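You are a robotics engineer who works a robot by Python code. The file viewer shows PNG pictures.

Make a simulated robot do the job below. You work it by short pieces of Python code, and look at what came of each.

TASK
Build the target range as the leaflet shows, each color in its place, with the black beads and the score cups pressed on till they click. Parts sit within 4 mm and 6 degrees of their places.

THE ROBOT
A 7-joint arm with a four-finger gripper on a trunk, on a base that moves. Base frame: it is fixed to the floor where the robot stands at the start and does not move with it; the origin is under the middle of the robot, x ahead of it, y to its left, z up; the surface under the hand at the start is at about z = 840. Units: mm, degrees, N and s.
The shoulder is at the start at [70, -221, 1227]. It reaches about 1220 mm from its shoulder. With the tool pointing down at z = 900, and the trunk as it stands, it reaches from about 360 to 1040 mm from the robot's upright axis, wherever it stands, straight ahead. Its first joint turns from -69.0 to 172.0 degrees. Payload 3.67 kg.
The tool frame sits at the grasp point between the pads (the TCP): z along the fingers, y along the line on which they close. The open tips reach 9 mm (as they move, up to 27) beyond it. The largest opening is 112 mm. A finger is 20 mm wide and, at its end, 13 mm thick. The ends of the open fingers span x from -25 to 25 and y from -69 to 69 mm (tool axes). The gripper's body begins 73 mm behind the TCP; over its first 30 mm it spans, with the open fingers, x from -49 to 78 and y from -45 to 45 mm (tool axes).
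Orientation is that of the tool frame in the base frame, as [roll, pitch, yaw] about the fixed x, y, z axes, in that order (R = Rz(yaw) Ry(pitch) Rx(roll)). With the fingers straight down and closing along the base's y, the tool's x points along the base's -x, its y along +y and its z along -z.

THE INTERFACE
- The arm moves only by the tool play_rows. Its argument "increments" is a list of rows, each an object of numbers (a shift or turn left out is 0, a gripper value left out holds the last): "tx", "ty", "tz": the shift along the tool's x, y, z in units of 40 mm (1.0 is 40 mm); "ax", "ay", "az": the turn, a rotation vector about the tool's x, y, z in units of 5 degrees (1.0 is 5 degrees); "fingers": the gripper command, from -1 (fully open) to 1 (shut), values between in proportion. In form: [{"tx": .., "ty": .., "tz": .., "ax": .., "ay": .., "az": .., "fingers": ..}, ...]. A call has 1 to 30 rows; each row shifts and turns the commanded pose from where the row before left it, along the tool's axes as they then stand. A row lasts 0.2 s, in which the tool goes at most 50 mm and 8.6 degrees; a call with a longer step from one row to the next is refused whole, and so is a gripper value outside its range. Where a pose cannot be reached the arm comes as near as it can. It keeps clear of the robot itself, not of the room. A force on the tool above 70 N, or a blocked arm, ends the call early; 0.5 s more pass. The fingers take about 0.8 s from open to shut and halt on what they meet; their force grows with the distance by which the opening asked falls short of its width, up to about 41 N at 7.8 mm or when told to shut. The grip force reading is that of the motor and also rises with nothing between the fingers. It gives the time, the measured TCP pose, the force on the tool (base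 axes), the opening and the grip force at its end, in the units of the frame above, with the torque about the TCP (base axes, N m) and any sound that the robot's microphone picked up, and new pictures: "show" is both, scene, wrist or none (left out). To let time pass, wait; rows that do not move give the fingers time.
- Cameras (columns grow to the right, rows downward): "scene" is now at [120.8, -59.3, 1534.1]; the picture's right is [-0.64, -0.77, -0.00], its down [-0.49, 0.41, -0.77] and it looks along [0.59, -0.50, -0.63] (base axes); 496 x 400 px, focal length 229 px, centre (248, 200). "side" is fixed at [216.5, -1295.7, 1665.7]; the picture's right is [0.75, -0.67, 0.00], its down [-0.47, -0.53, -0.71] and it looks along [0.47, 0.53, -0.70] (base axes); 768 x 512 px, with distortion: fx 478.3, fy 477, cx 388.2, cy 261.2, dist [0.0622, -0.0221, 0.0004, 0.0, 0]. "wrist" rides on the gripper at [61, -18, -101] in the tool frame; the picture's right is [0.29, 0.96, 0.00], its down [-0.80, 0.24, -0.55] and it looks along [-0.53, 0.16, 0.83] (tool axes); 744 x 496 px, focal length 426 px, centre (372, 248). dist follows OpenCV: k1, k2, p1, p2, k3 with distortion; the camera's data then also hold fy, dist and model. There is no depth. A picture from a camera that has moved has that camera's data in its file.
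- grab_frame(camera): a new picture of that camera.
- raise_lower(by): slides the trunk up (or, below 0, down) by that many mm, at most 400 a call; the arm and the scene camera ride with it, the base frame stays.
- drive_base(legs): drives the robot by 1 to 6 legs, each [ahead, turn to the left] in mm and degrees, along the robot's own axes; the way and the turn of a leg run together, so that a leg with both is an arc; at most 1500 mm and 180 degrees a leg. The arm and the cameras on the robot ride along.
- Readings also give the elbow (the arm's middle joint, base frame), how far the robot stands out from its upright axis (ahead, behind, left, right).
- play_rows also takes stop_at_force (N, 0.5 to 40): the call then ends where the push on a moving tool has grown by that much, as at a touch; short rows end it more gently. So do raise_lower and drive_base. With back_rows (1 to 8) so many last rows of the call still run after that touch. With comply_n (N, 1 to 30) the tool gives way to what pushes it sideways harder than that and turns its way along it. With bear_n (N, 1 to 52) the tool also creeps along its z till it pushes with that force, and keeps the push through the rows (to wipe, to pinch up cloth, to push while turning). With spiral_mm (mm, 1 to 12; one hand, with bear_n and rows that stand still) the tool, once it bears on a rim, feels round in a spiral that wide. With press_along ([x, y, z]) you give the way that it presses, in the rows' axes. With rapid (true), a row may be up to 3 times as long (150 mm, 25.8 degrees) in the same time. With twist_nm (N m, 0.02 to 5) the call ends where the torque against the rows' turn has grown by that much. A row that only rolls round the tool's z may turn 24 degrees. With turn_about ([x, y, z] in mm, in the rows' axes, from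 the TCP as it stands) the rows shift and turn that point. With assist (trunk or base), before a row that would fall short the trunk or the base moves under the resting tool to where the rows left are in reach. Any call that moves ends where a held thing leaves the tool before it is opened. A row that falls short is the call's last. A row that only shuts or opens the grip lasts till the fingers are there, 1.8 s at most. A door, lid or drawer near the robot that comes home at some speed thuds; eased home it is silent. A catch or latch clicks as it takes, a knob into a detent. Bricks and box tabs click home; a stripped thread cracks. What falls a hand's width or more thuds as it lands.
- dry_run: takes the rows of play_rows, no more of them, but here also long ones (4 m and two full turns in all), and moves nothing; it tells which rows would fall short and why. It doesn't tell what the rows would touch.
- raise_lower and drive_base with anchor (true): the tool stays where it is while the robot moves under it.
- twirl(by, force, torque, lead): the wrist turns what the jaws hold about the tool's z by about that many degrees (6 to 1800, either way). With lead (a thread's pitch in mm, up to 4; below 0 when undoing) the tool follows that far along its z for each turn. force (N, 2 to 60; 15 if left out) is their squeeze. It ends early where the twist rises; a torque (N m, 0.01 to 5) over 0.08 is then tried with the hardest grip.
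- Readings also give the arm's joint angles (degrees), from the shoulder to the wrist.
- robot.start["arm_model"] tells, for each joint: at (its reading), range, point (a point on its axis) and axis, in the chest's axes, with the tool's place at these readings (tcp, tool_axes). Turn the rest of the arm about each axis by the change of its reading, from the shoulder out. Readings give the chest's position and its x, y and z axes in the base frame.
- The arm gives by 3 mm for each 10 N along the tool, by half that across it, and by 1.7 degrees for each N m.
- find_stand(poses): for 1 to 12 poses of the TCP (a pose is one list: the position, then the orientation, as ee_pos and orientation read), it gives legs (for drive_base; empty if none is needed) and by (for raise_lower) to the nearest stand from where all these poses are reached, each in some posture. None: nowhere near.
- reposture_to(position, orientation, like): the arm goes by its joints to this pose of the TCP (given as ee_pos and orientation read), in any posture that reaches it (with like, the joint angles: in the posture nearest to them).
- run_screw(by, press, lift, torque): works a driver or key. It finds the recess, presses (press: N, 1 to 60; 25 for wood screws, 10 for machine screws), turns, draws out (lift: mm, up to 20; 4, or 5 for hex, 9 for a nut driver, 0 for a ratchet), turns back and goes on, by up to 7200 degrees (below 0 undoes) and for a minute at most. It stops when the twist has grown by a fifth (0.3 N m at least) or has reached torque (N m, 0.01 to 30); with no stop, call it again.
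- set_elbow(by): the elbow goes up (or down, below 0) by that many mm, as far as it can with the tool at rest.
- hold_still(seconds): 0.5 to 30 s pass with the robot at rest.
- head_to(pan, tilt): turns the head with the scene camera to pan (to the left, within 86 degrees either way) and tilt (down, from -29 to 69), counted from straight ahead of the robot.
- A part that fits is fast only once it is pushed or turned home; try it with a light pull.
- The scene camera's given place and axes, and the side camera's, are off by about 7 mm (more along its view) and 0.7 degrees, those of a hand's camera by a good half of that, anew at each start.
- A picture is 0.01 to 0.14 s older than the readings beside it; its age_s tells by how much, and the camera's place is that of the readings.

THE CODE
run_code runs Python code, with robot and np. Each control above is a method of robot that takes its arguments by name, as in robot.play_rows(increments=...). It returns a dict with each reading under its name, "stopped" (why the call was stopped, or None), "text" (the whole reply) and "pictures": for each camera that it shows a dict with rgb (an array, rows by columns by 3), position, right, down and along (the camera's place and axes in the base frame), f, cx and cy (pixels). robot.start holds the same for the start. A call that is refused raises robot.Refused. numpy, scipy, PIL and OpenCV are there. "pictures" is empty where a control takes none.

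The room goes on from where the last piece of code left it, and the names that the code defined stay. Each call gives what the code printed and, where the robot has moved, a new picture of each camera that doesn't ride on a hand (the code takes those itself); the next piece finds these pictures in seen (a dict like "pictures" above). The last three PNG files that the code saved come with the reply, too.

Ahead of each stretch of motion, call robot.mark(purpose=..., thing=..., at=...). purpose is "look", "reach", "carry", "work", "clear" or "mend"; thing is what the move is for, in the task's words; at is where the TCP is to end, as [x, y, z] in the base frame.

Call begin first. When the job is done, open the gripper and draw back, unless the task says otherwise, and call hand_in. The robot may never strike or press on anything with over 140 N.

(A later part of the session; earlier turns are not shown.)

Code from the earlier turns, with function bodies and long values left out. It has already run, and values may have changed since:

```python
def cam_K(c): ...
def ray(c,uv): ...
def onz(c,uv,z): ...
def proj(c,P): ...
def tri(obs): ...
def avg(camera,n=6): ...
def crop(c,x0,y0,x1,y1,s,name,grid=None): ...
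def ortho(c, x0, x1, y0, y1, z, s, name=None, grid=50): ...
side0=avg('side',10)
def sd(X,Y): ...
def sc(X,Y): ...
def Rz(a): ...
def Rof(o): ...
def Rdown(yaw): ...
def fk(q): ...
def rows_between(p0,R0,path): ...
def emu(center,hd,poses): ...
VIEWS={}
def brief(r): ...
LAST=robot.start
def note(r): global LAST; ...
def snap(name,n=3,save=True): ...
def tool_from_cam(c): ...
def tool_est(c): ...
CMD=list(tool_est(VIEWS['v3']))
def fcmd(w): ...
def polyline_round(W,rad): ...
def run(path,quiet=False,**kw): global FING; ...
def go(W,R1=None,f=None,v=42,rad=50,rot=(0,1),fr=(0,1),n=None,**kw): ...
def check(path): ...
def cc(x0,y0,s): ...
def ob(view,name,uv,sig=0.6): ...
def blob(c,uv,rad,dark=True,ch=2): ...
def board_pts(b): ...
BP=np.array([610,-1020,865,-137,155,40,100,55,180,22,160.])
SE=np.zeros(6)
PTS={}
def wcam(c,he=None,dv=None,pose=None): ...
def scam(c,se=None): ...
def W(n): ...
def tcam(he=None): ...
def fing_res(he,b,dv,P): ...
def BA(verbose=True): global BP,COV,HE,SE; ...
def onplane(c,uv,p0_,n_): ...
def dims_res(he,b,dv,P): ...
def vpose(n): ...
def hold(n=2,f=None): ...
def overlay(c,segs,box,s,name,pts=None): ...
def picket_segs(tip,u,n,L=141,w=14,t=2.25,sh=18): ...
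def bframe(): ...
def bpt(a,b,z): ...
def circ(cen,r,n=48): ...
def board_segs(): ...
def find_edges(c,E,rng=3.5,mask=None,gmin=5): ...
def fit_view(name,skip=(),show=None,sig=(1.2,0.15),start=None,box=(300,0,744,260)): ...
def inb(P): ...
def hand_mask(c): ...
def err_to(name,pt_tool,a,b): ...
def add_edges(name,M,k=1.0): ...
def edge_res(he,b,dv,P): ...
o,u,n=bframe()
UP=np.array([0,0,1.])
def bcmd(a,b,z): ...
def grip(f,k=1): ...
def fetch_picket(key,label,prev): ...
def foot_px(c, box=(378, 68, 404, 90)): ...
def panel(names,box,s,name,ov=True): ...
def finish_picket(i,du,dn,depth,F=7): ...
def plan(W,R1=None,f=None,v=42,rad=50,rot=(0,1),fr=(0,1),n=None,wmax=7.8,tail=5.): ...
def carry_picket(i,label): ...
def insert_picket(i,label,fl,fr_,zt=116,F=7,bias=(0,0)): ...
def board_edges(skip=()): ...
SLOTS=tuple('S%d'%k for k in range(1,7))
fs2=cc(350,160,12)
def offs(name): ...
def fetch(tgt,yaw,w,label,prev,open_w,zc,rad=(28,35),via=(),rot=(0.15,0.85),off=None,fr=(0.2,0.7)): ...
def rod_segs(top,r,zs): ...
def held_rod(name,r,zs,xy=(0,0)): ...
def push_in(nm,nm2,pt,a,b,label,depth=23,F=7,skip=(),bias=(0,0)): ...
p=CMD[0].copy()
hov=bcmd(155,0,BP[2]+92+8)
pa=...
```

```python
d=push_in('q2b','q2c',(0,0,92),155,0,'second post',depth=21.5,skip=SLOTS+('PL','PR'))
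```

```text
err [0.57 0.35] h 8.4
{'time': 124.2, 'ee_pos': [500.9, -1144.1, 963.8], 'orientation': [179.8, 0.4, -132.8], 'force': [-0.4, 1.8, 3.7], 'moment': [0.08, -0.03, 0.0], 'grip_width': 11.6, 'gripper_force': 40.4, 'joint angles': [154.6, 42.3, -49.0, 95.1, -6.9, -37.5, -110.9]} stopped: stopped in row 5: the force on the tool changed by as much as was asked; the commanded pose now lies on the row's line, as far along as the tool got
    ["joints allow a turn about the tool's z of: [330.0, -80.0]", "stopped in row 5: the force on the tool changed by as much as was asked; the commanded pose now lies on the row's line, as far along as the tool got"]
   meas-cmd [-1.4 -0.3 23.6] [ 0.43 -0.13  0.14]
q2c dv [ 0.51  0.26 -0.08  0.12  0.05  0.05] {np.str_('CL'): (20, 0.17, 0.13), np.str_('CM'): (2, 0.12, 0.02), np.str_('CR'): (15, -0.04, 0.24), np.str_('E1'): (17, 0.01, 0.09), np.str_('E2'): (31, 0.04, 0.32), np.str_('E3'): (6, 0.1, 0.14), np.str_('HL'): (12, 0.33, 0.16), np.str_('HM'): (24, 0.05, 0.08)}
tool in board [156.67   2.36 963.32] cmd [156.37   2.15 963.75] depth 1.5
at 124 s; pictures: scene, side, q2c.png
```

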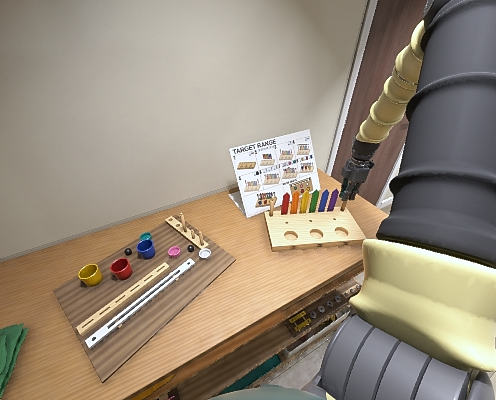

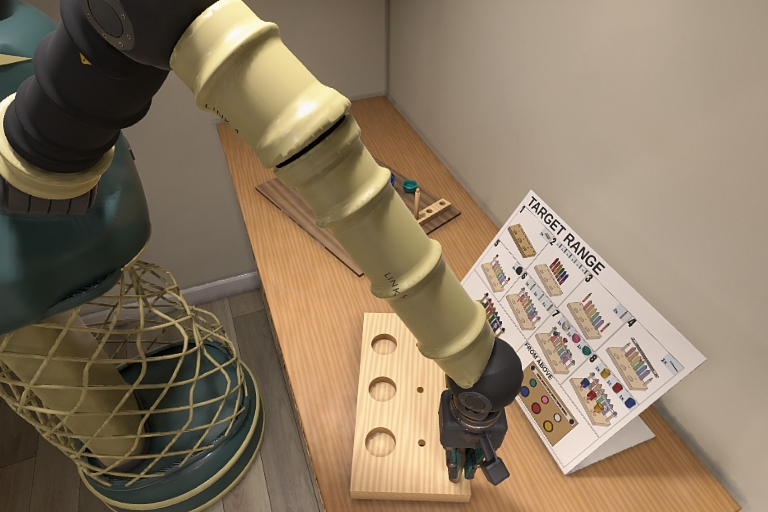

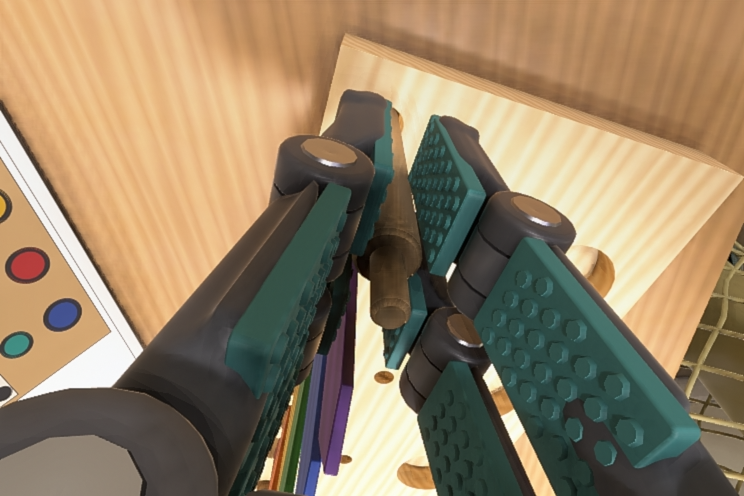

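```python
def push_on(nm,nm2,pt,a,b,depth,F=8,skip=(),gain=1.0):
    e,h=err_to(nm,np.array(pt,float),a,b);print('err',e.round(2),'h',round(h,1))
    p=CMD[0]+gain*(e[0]*u+e[1]*n);rem=h+depth
    dzs=[-0.3,0.5]+list(np.linspace(3,rem-1,max(2,int(rem/4.2))))+[rem+3.5]
    z0=CMD[0][2];zm0=vpose(nm)[0][2]
    r=run([(p+[0,0,-dz],CMD[1],None) for dz in dzs],stop_at_force=F)
    c=snap(nm2);fit_view(nm2,skip=skip)
    if r['stopped']: CMD[0][2]=z0+(vpose(nm2)[0][2]-zm0)
    q=inb(vpose(nm2)[0]);d=BP[2]-(q[2]-pt[2]);print('tool in board',q.round(2),'cmd',inb(CMD[0]).round(2),'depth',round(d,1))
    return d
d=push_on('q2c','q2d',(0,0,92),155,0,21.5,skip=SLOTS+('PL','PR'))
```

```text
err [-0.94 -1.86] h -1.5
{'time': 126.2, 'ee_pos': [500.5, -1140.7, 943.6], 'orientation': [-179.7, -0.4, -132.8], 'force': [0.9, -2.4, 6.4], 'moment': [-0.19, 0.05, -0.05], 'grip_width': 11.6, 'gripper_force': 40.7, 'joint angles': [153.1, 43.4, -48.2, 95.5, -7.4, -34.9, -110.5]} stopped: None
    ["joints allow a turn about the tool's z of: [330.0, -80.0]"]
   meas-cmd [-1.1  1.2  3.4] [-0.5   0.05  0.14]
q2d dv [ 0.01  0.25 -0.02  0.11  0.03  0.07] {np.str_('CM'): (3, 0.21, 0.08), np.str_('CR'): (16, -0.01, 0.16), np.str_('E1'): (14, 0.0, 0.12), np.str_('E2'): (28, 0.03, 0.33), np.str_('E3'): (5, 0.11, 0.16), np.str_('HL'): (8, 0.23, 0.11), np.str_('HM'): (24, 0.12, 0.09)}
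tool in board [154.45  -0.75 943.4 ] cmd [155.43   0.3  940.21] depth 21.4
at 126 s; pictures: scene, side, q2d.png
```

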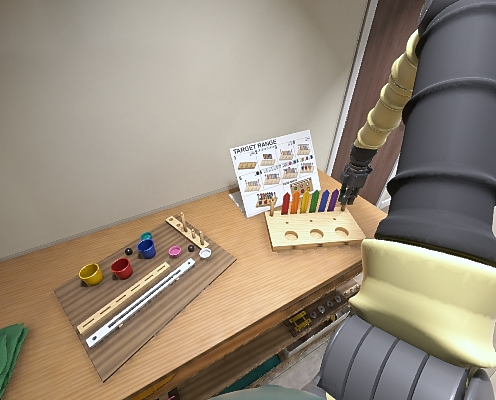

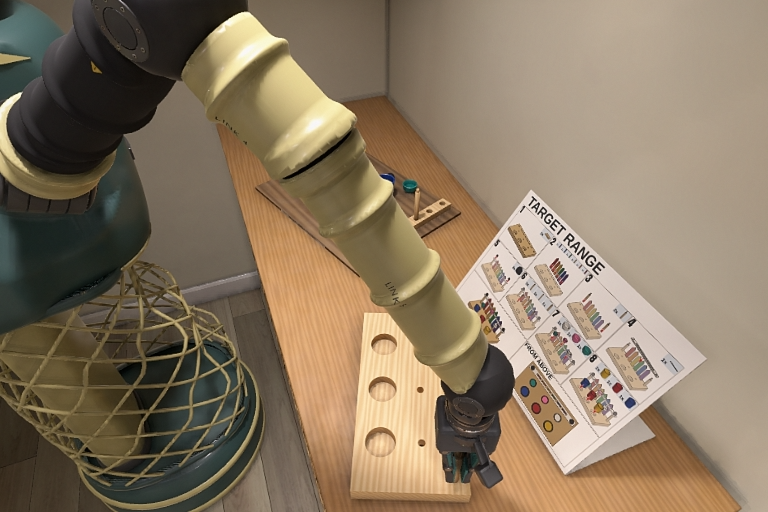

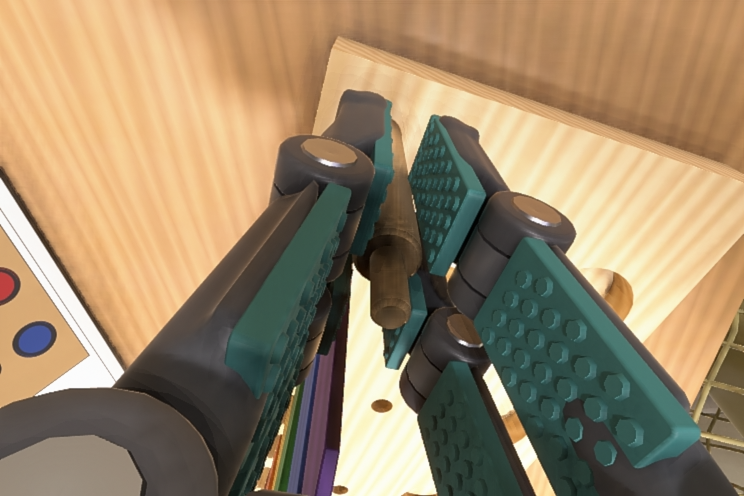

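```python
ZT=BP[2]+119.5
def fence_segs(dn=(0,)*6):
    S=[]
    for i in range(6): S+=picket_segs(bpt((i-2.5)*40,dn[i],ZT),u,n,L=119.5,t=2)
    return S
overlay(W('q2b'),fence_segs(),(250,300,400,496),6,'a.png')
crop(VIEWS['q2b'],250,300,400,496,6,'b.png',10)
print(SE)
sq=scam(seen['side'])
print('rail R',onz(scam(side0),[fs2(87,773),fs2(185,788),fs2(96,840)],864.2).round(1))
```

```text
[-2.0856236  -3.25779941  0.69201327 -0.28917575 -0.34420787  0.24399464]
rail R [[ 785.8 -539.7  864.2]
 [ 798.6 -557.3  864.2]
 [ 773.4 -558.1  864.2]]
at 126 s; pictures: a.png, b.png
```

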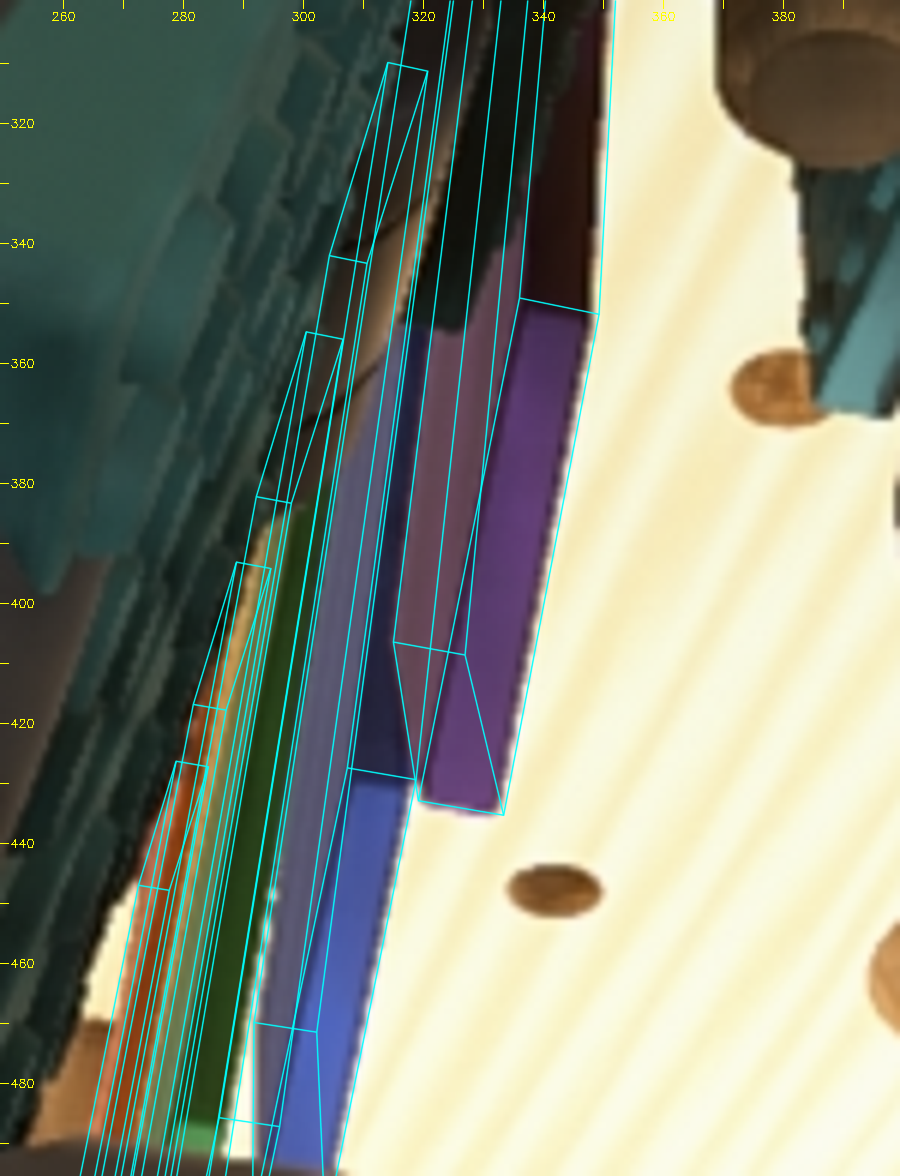

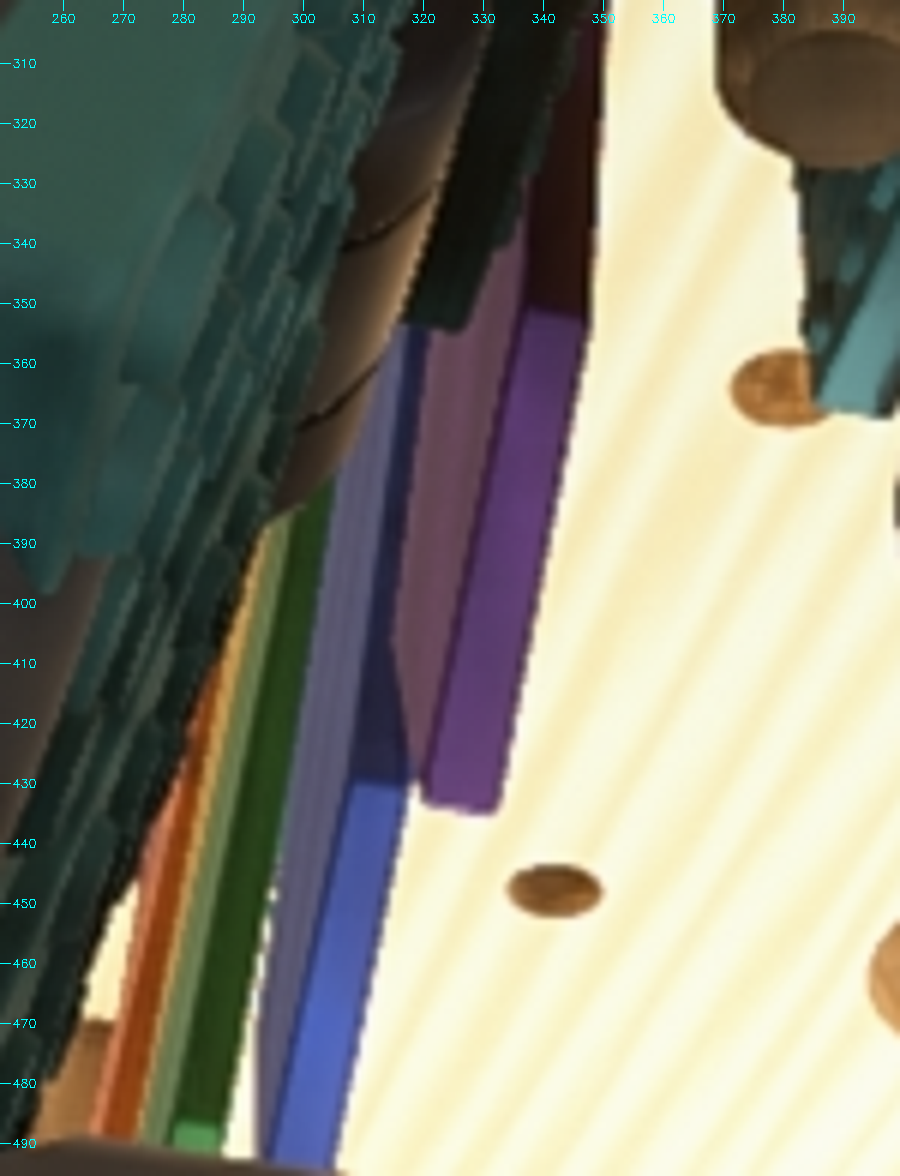

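```python
robot.mark(purpose='clear',thing='second post',at=bpt(155,0,1030).round(1).tolist())
grip(fcmd(32))
robot.mark(purpose='reach',thing='rail',at=[784.4,-385.3,880])
p=CMD[0].copy()
pa=plan([p*[1,1,0]+UP*1052,bcmd(85,-3,1062)],None,fcmd(44),rad=[35],fr=(0.5,1),v=46,tail=3)
print(len(pa),inb(np.array([q[0] for q in pa])).round(0).tolist())
run(pa);c=snap('f1');M=fit_view('f1',skip=SLOTS+('PL','PR'))
overlay(W('f1'),fence_segs(),(270,100,470,496),4,'a.png')
crop(c,270,100,470,496,4,'b.png',10)
```

```text
7 [[155.0, 0.0, 948.0], [155.0, 0.0, 973.0], [155.0, 0.0, 1013.0], [138.0, -0.0, 1052.0], [105.0, -1.0, 1060.0], [89.0, -1.0, 1062.0], [86.0, -1.0, 1063.0]]
{'time': 131.1, 'ee_pos': [545.6, -1088.0, 1062.3], 'orientation': [-180.0, 0.3, -132.7], 'force': [0.2, 0.4, -0.7], 'moment': [0.03, 0.02, -0.01], 'grip_width': 44.2, 'gripper_force': 0.0, 'joint angles': [158.8, 31.7, -48.1, 100.6, -4.7, -42.2, -107.4]} stopped: None
    ["joints allow a turn about the tool's z of: [330.0, -80.0]"]
   meas-cmd [-2.3  1.9 -0.5] [ 0.22 -0.2   0.24]
f1 dv [0.31 1.64 1.22 0.   0.07 0.01] {np.str_('CL'): (20, 0.1, 0.18), np.str_('CM'): (2, -0.97, 0.19), np.str_('CR'): (48, 0.03, 0.18), np.str_('E0'): (28, -0.05, 0.15), np.str_('E1'): (20, 0.02, 0.11), np.str_('E3'): (12, -0.07, 0.18), np.str_('HL'): (24, 0.25, 0.08), np.str_('HM'): (24, 0.05, 0.08), np.str_('HR'): (24, -0.15, 0.09)}
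at 131 s; pictures: scene, side, f1.png, a.png, b.png
```

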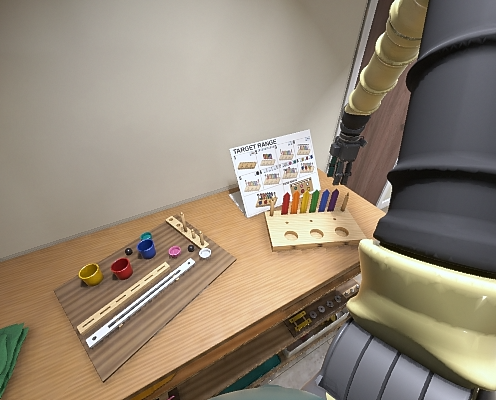

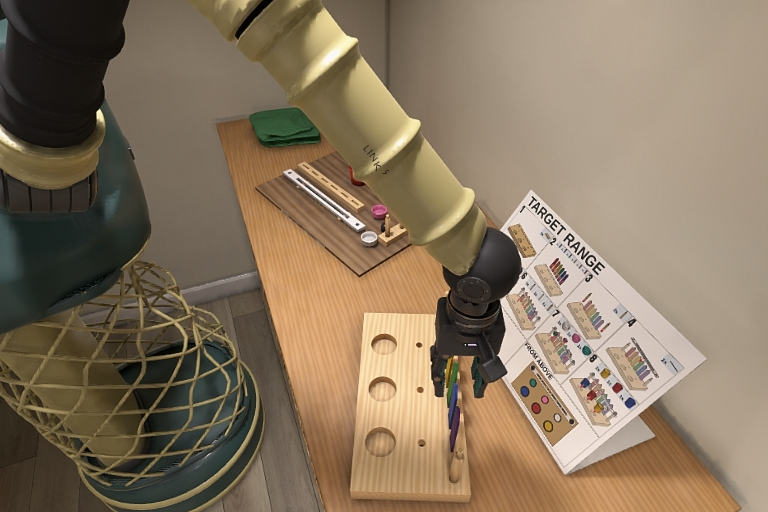

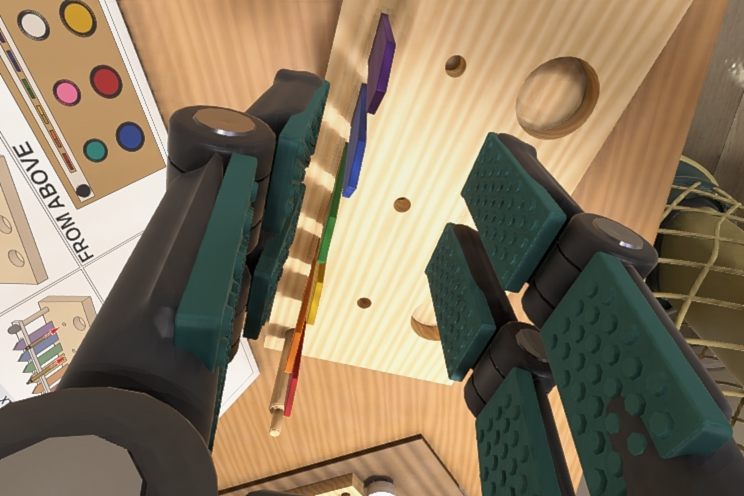

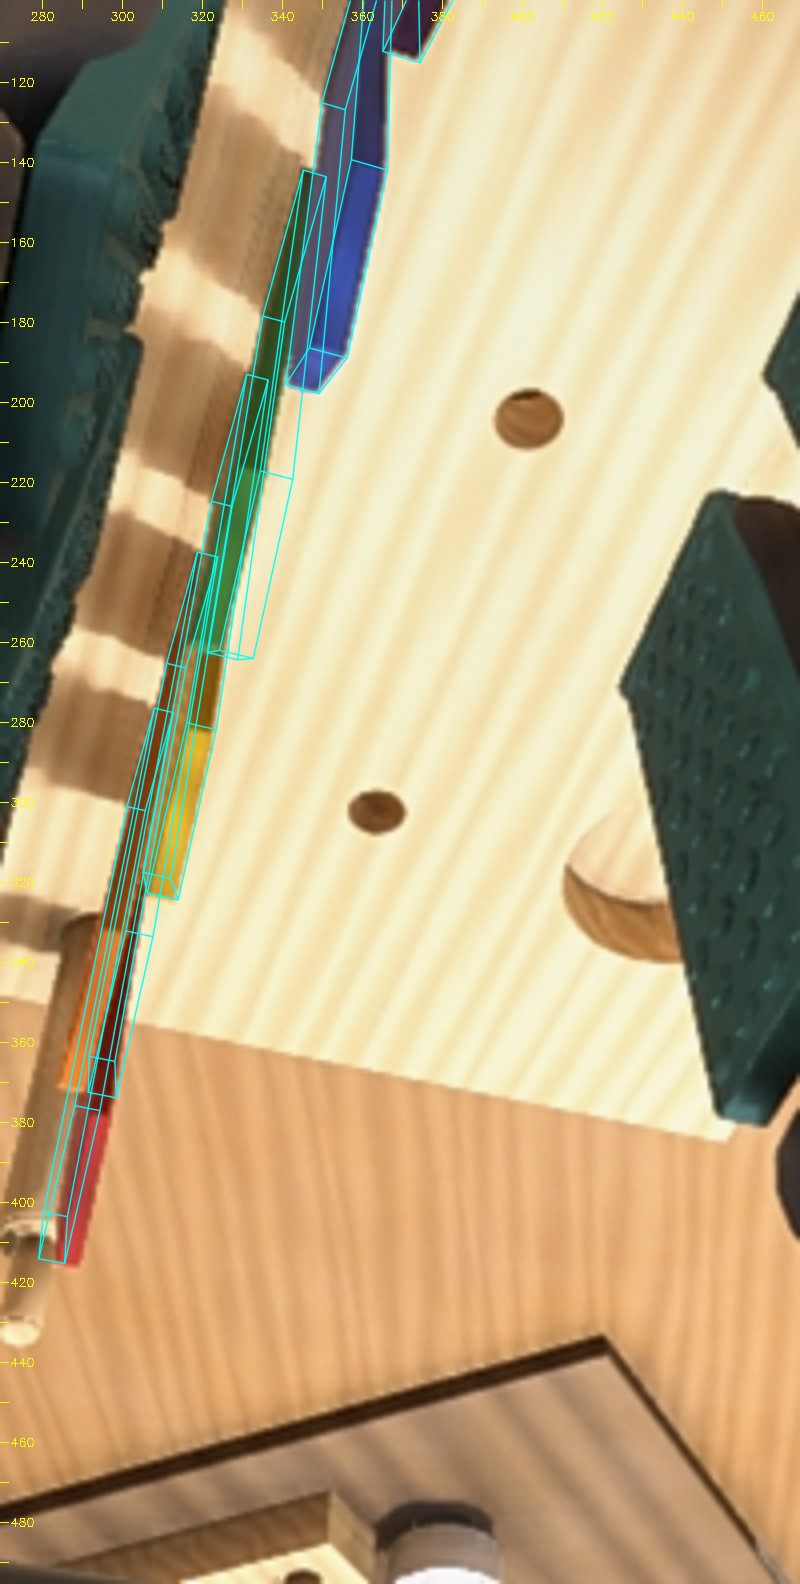

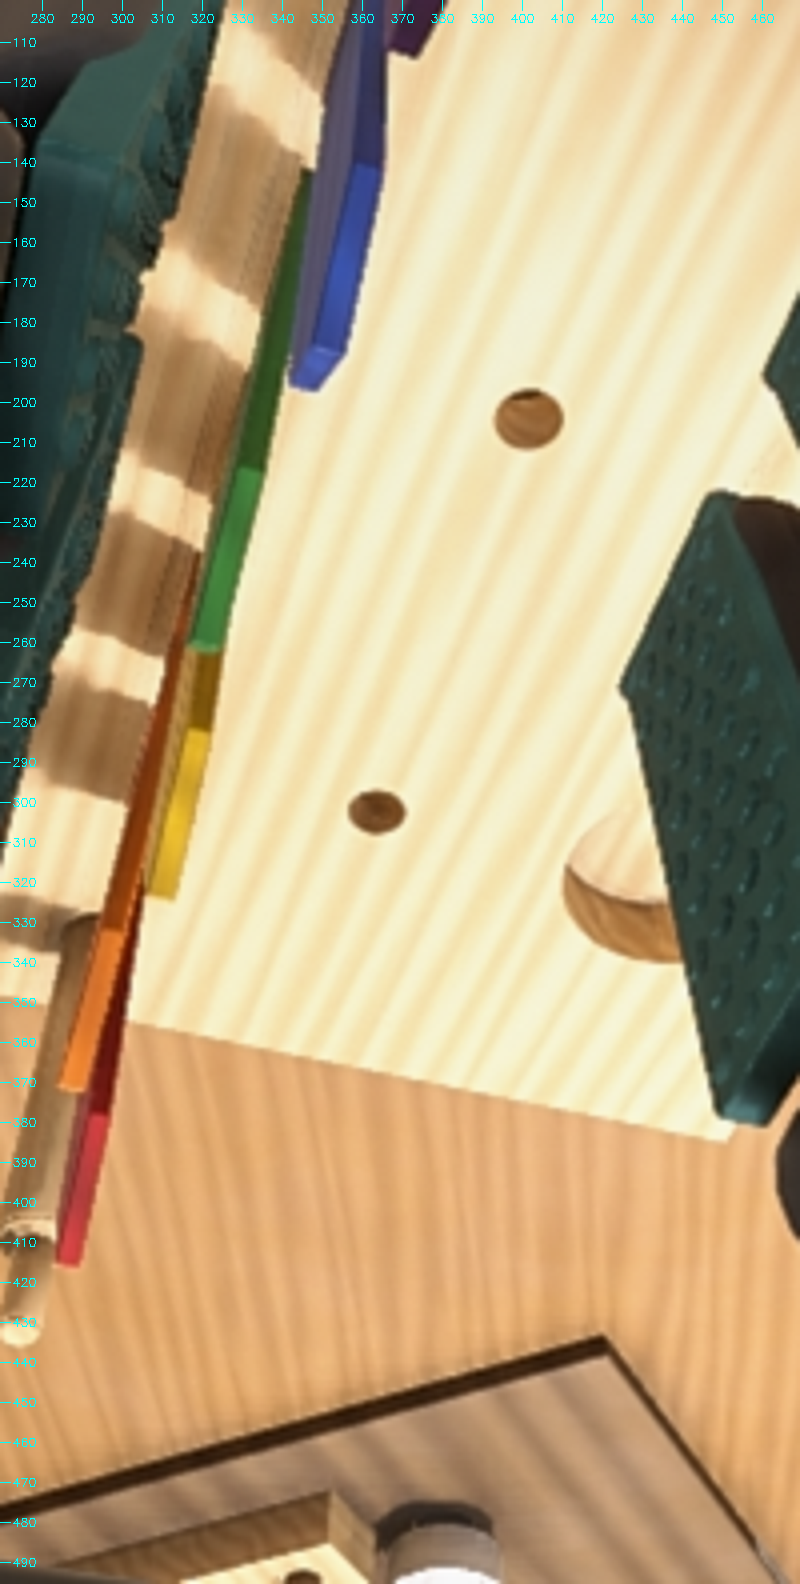

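```python
ff=cc(270,100,4);c=W('f1')
for nm,i,pp in (('red',0,(67,1265)),('orange',1,(70,1088)),('yellow',2,(161,897)),('green',3,(207,651)),('blue',4,(326,352))):
    print(nm,inb(onz(c,[ff(*pp)],ZT)).round(1),inb(onplane(c,[ff(*pp)],bpt((i-2.5)*40,0,0),u)).round(1))
print('left pin',inb(onplane(c,[ff(20,1333)],bpt(-155,0,0),u)).round(1))
crop(VIEWS['p2a'],470,0,620,150,8,'a.png',10)
crop(VIEWS['v4'],380,190,440,300,10,'b.png',10)
crop(VIEWS['p3a'],440,0,640,200,6,'c.png',10)
```

```text
red [[-100.4   -2.5  992.3]] [[-100.    -2.5  992.5]]
orange [[-59.9   4.5 992.3]] [[-60.    4.5 992.2]]
yellow [[-20.2   0.1 992.3]] [[-20.    0.1 992.5]]
green [[ 19.4   3.3 992.3]] [[ 20.    3.3 993.1]]
blue [[ 60.    0.2 992.3]] [[ 60.    0.2 992.3]]
left pin [[-155.    -0.4  970.8]]
at 131 s; pictures: a.png, b.png, c.png
```

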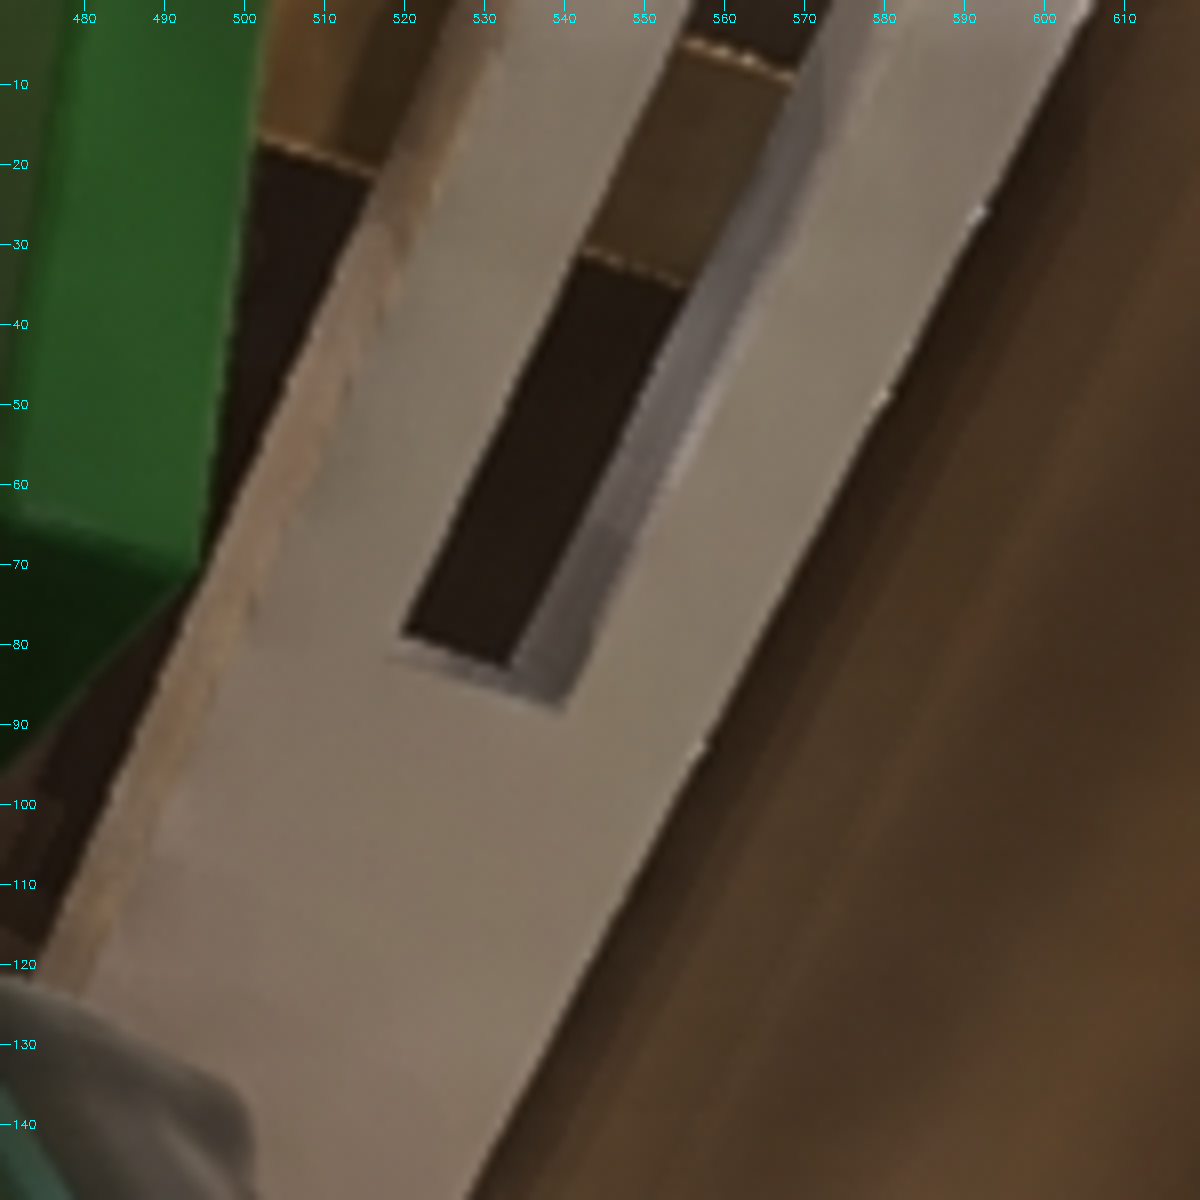

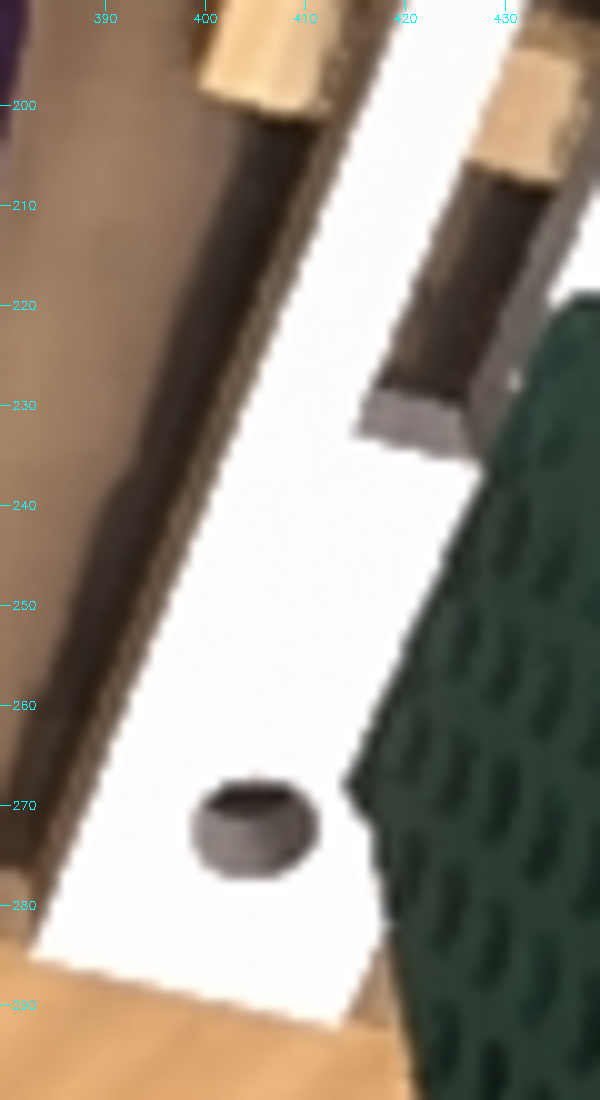

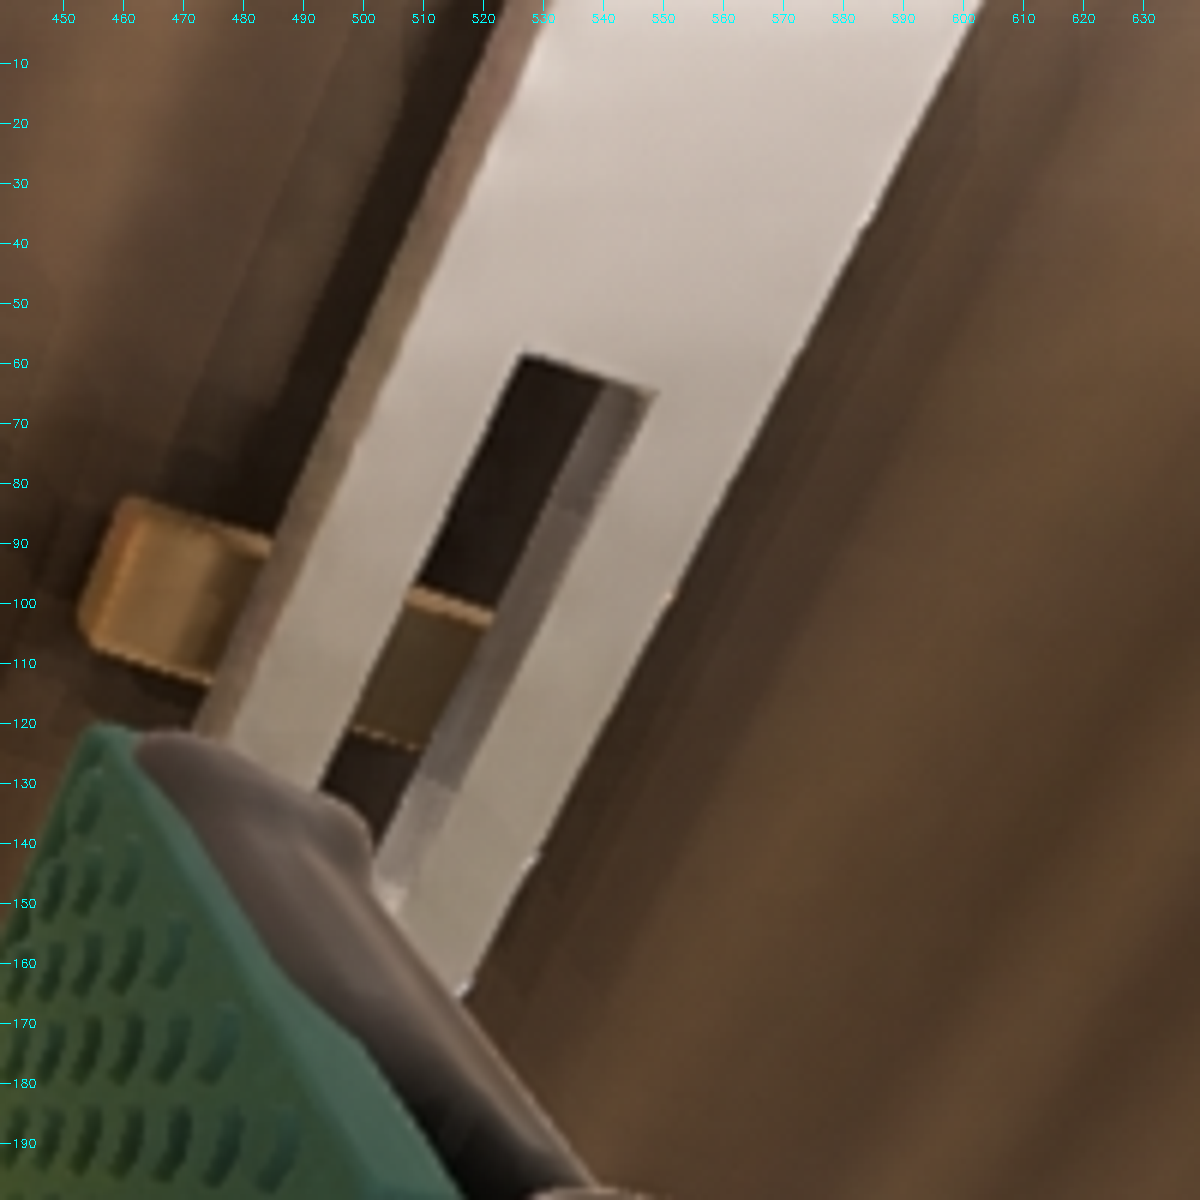

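```python
g=cc(470,0,8);c=W('p2a');A=onz(c,[g(390,655),g(563,713),g(604,1)if 0 else g(1095,1),g(465,1198),g(500,5),g(80,1000)],864.2);print(A.round(1))
print('bottom',onplane(c,[g(510,670)],A[1],(1,0,0)).round(1))
g=cc(440,0,6);c=W('p3a');B_=onz(c,[g(522,351),g(660,391),g(987,1),g(466,995),g(555,1),g(232,740)],864.2);print(B_.round(1))
print('bottom',onplane(c,[g(607,378)],B_[1],(1,0,0)).round(1))
g=cc(380,190,10);print(onz(W('v4'),[g(190,830),g(320,828),g(255,778),g(250,880)],864.2).round(1))
```

```text
[[ 788.3 -266.3  864.2]
 [ 778.3 -266.3  864.2]
 [ 770.5 -302.5  864.2]
 [ 770.3 -241.   864.2]
 [ 797.3 -294.2  864.2]
 [ 796.1 -245.1  864.2]]
bottom [[ 778.3 -266.4  855.2]]
[[ 789.1 -503.8  864.2]
 [ 778.9 -504.3  864.2]
 [ 771.1 -530.9  864.2]
 [ 770.5 -460.7  864.2]
 [ 797.2 -522.8  864.2]
 [ 796.6 -473.7  864.2]]
bottom [[ 778.9 -503.3  854.6]]
[[ 787.9 -228.8  864.2]
 [ 778.3 -231.9  864.2]
 [ 784.7 -235.   864.2]
 [ 781.8 -225.5  864.2]]
at 131 s; pictures: none, as the robot has not moved
```

```python
OFFT=np.array([-0.6,1.6,0.0])
tgt=np.array([783.9,-385.2,878.5]);t=tgt-OFFT
pa=plan([[740,-600,1040],t*[1,1,0]+UP*945,t],Rdown(-89.7),fcmd(40),rad=[100,45],rot=(0.1,0.8),v=46)
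print(len(pa),check(pa),np.array([q[0] for q in pa]).round(0)[-9:].tolist())
robot.mark(purpose='reach',thing='rail',at=tgt.tolist())
run(pa);c=snap('r1');print(offs('r1'))
def rail_segs(cen,R,top_only=False):
    # R columns: along (to the right), across, down ; cen = centre of the top face
    S=[]
    for z in ((0,) if top_only else (0,8.5)):
        S.append([(a,b,z) for a,b in ((-171.5,-13),(171.5,-13),(171.5,13),(-171.5,13),(-171.5,-13))][::1])
        S.append([(a,b,z) for a,b in ((-119,-5),(119,-5),(119,5),(-119,5),(-119,-5))])
        S+= [circ((a,0,z),5) for a in (-155,155)]
    out=[]
    for s_ in S:
        s_=np.array(s_,float)
        if len(s_)==5: s_=np.concatenate([np.linspace(s_[i],s_[i+1],20) for i in range(4)]);s_[:,0]=np.minimum(s_[:,0],60)
        elif s_[:,0].mean()>0: continue
        out.append(s_@R.T+cen)
    return out
overlay(W('r1'),rail_segs(np.array([783.9,-385.2,864.2]),Rdown(-89.7)),(240,0,540,496),3,'a.png')
```

```text
23 every row is in reach [[753.0, -534.0, 1010.0], [762.0, -494.0, 993.0], [770.0, -455.0, 975.0], [779.0, -415.0, 957.0], [783.0, -392.0, 928.0], [784.0, -387.0, 903.0], [784.0, -387.0, 887.0], [784.0, -387.0, 880.0], [784.0, -387.0, 878.0]]
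{'time': 136.8, 'ee_pos': [783.6, -385.5, 880.0], 'orientation': [-180.0, 0.1, -89.7], 'force': [0.5, 0.2, 0.9], 'moment': [0.02, 0.01, -0.04], 'grip_width': 40.7, 'gripper_force': 0.0, 'joint angles': [135.2, -13.0, 10.8, 120.4, 6.4, -13.5, -88.1]} stopped: None
    ["joints allow a turn about the tool's z of: [30.0, -150.0]"]
   meas-cmd [-0.9  1.3  1.5] [ 0.1  0.  -0. ]
[-0.51323586  1.04794489  1.39033524]
at 137 s; pictures: scene, side, r1.png, a.png
```

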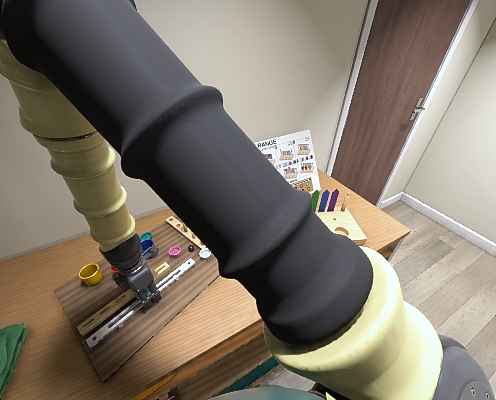

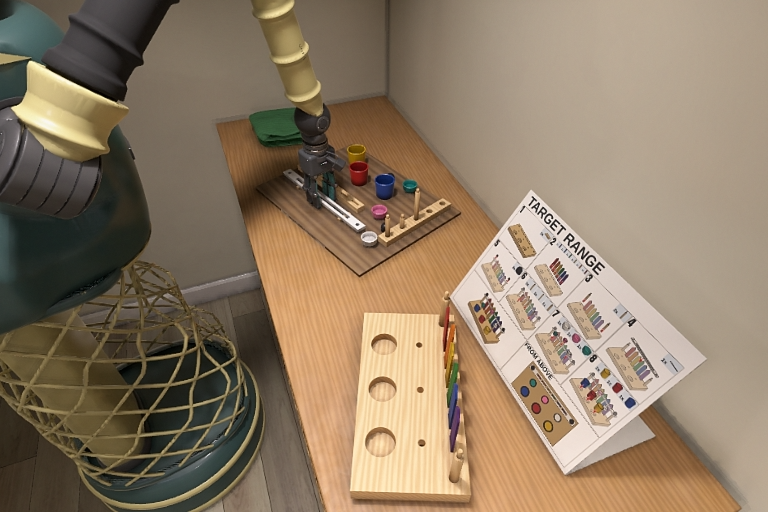

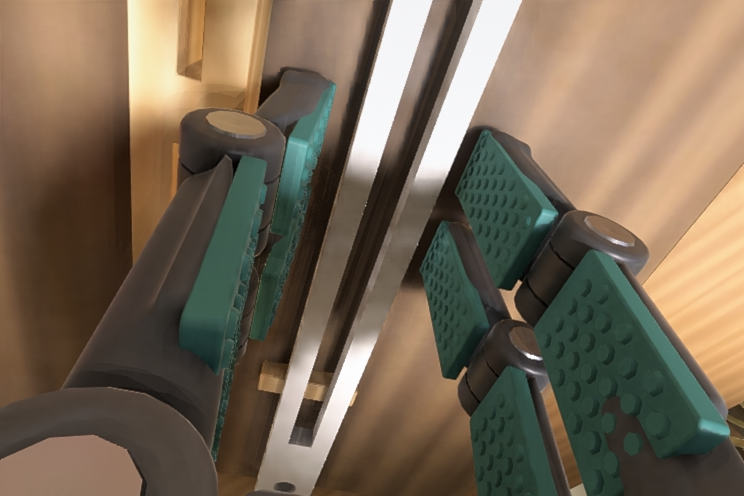

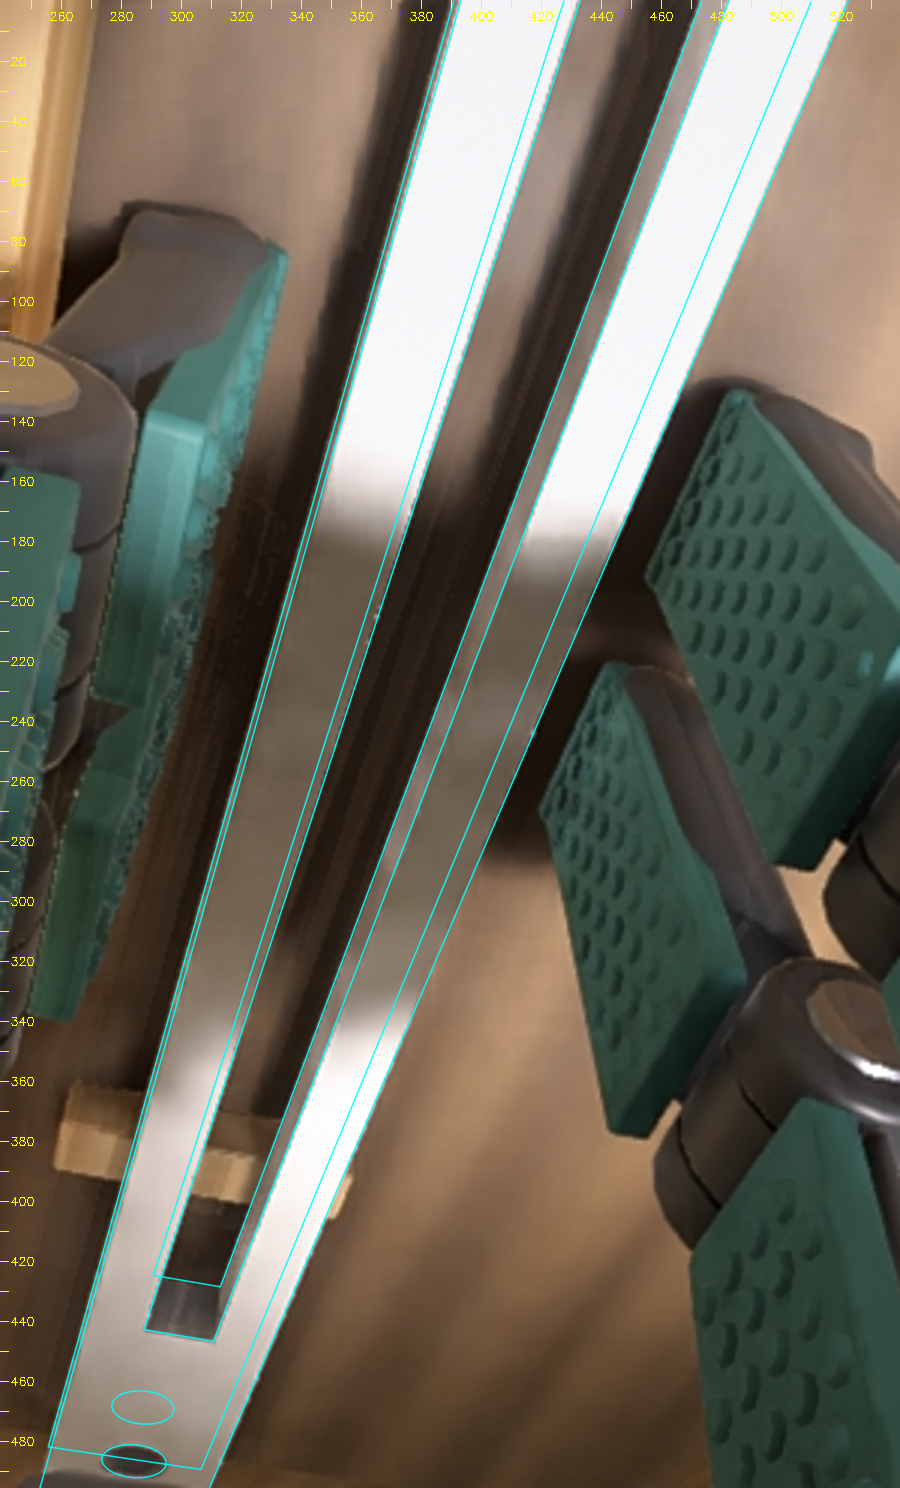

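```python
grip(1.0);brief(LAST);c=snap('r2')
p,R=vpose('r1');print('rail top centre in tool',R.T@(np.array([783.9,-385.2,864.2])-p))
RC_T=R.T@(np.array([783.9,-385.2,864.2])-p)
overlay({**tcam(),'rgb':c['rgb']},rail_segs(RC_T*[1,0,1],np.eye(3),True),(240,0,540,496),3,'a.png')
```

```text
{'time': 137.3, 'ee_pos': [783.7, -385.6, 879.8], 'orientation': [-180.0, 0.1, -89.7], 'force': [-0.4, -0.2, -1.1], 'moment': [0.0, 0.01, -0.02], 'grip_width': 26.1, 'gripper_force': 40.6, 'joint angles': [135.2, -13.0, 10.8, 120.3, 6.4, -13.5, -88.1]} stopped: None
    ['mean force: [-0.01, 0.23, 0.23]', "joints allow a turn about the tool's z of: [30.0, -150.0]"]
rail top centre in tool [-0.52763408  0.08703512 15.69117395]
at 137 s; pictures: scene, side, r2.png, a.png
```

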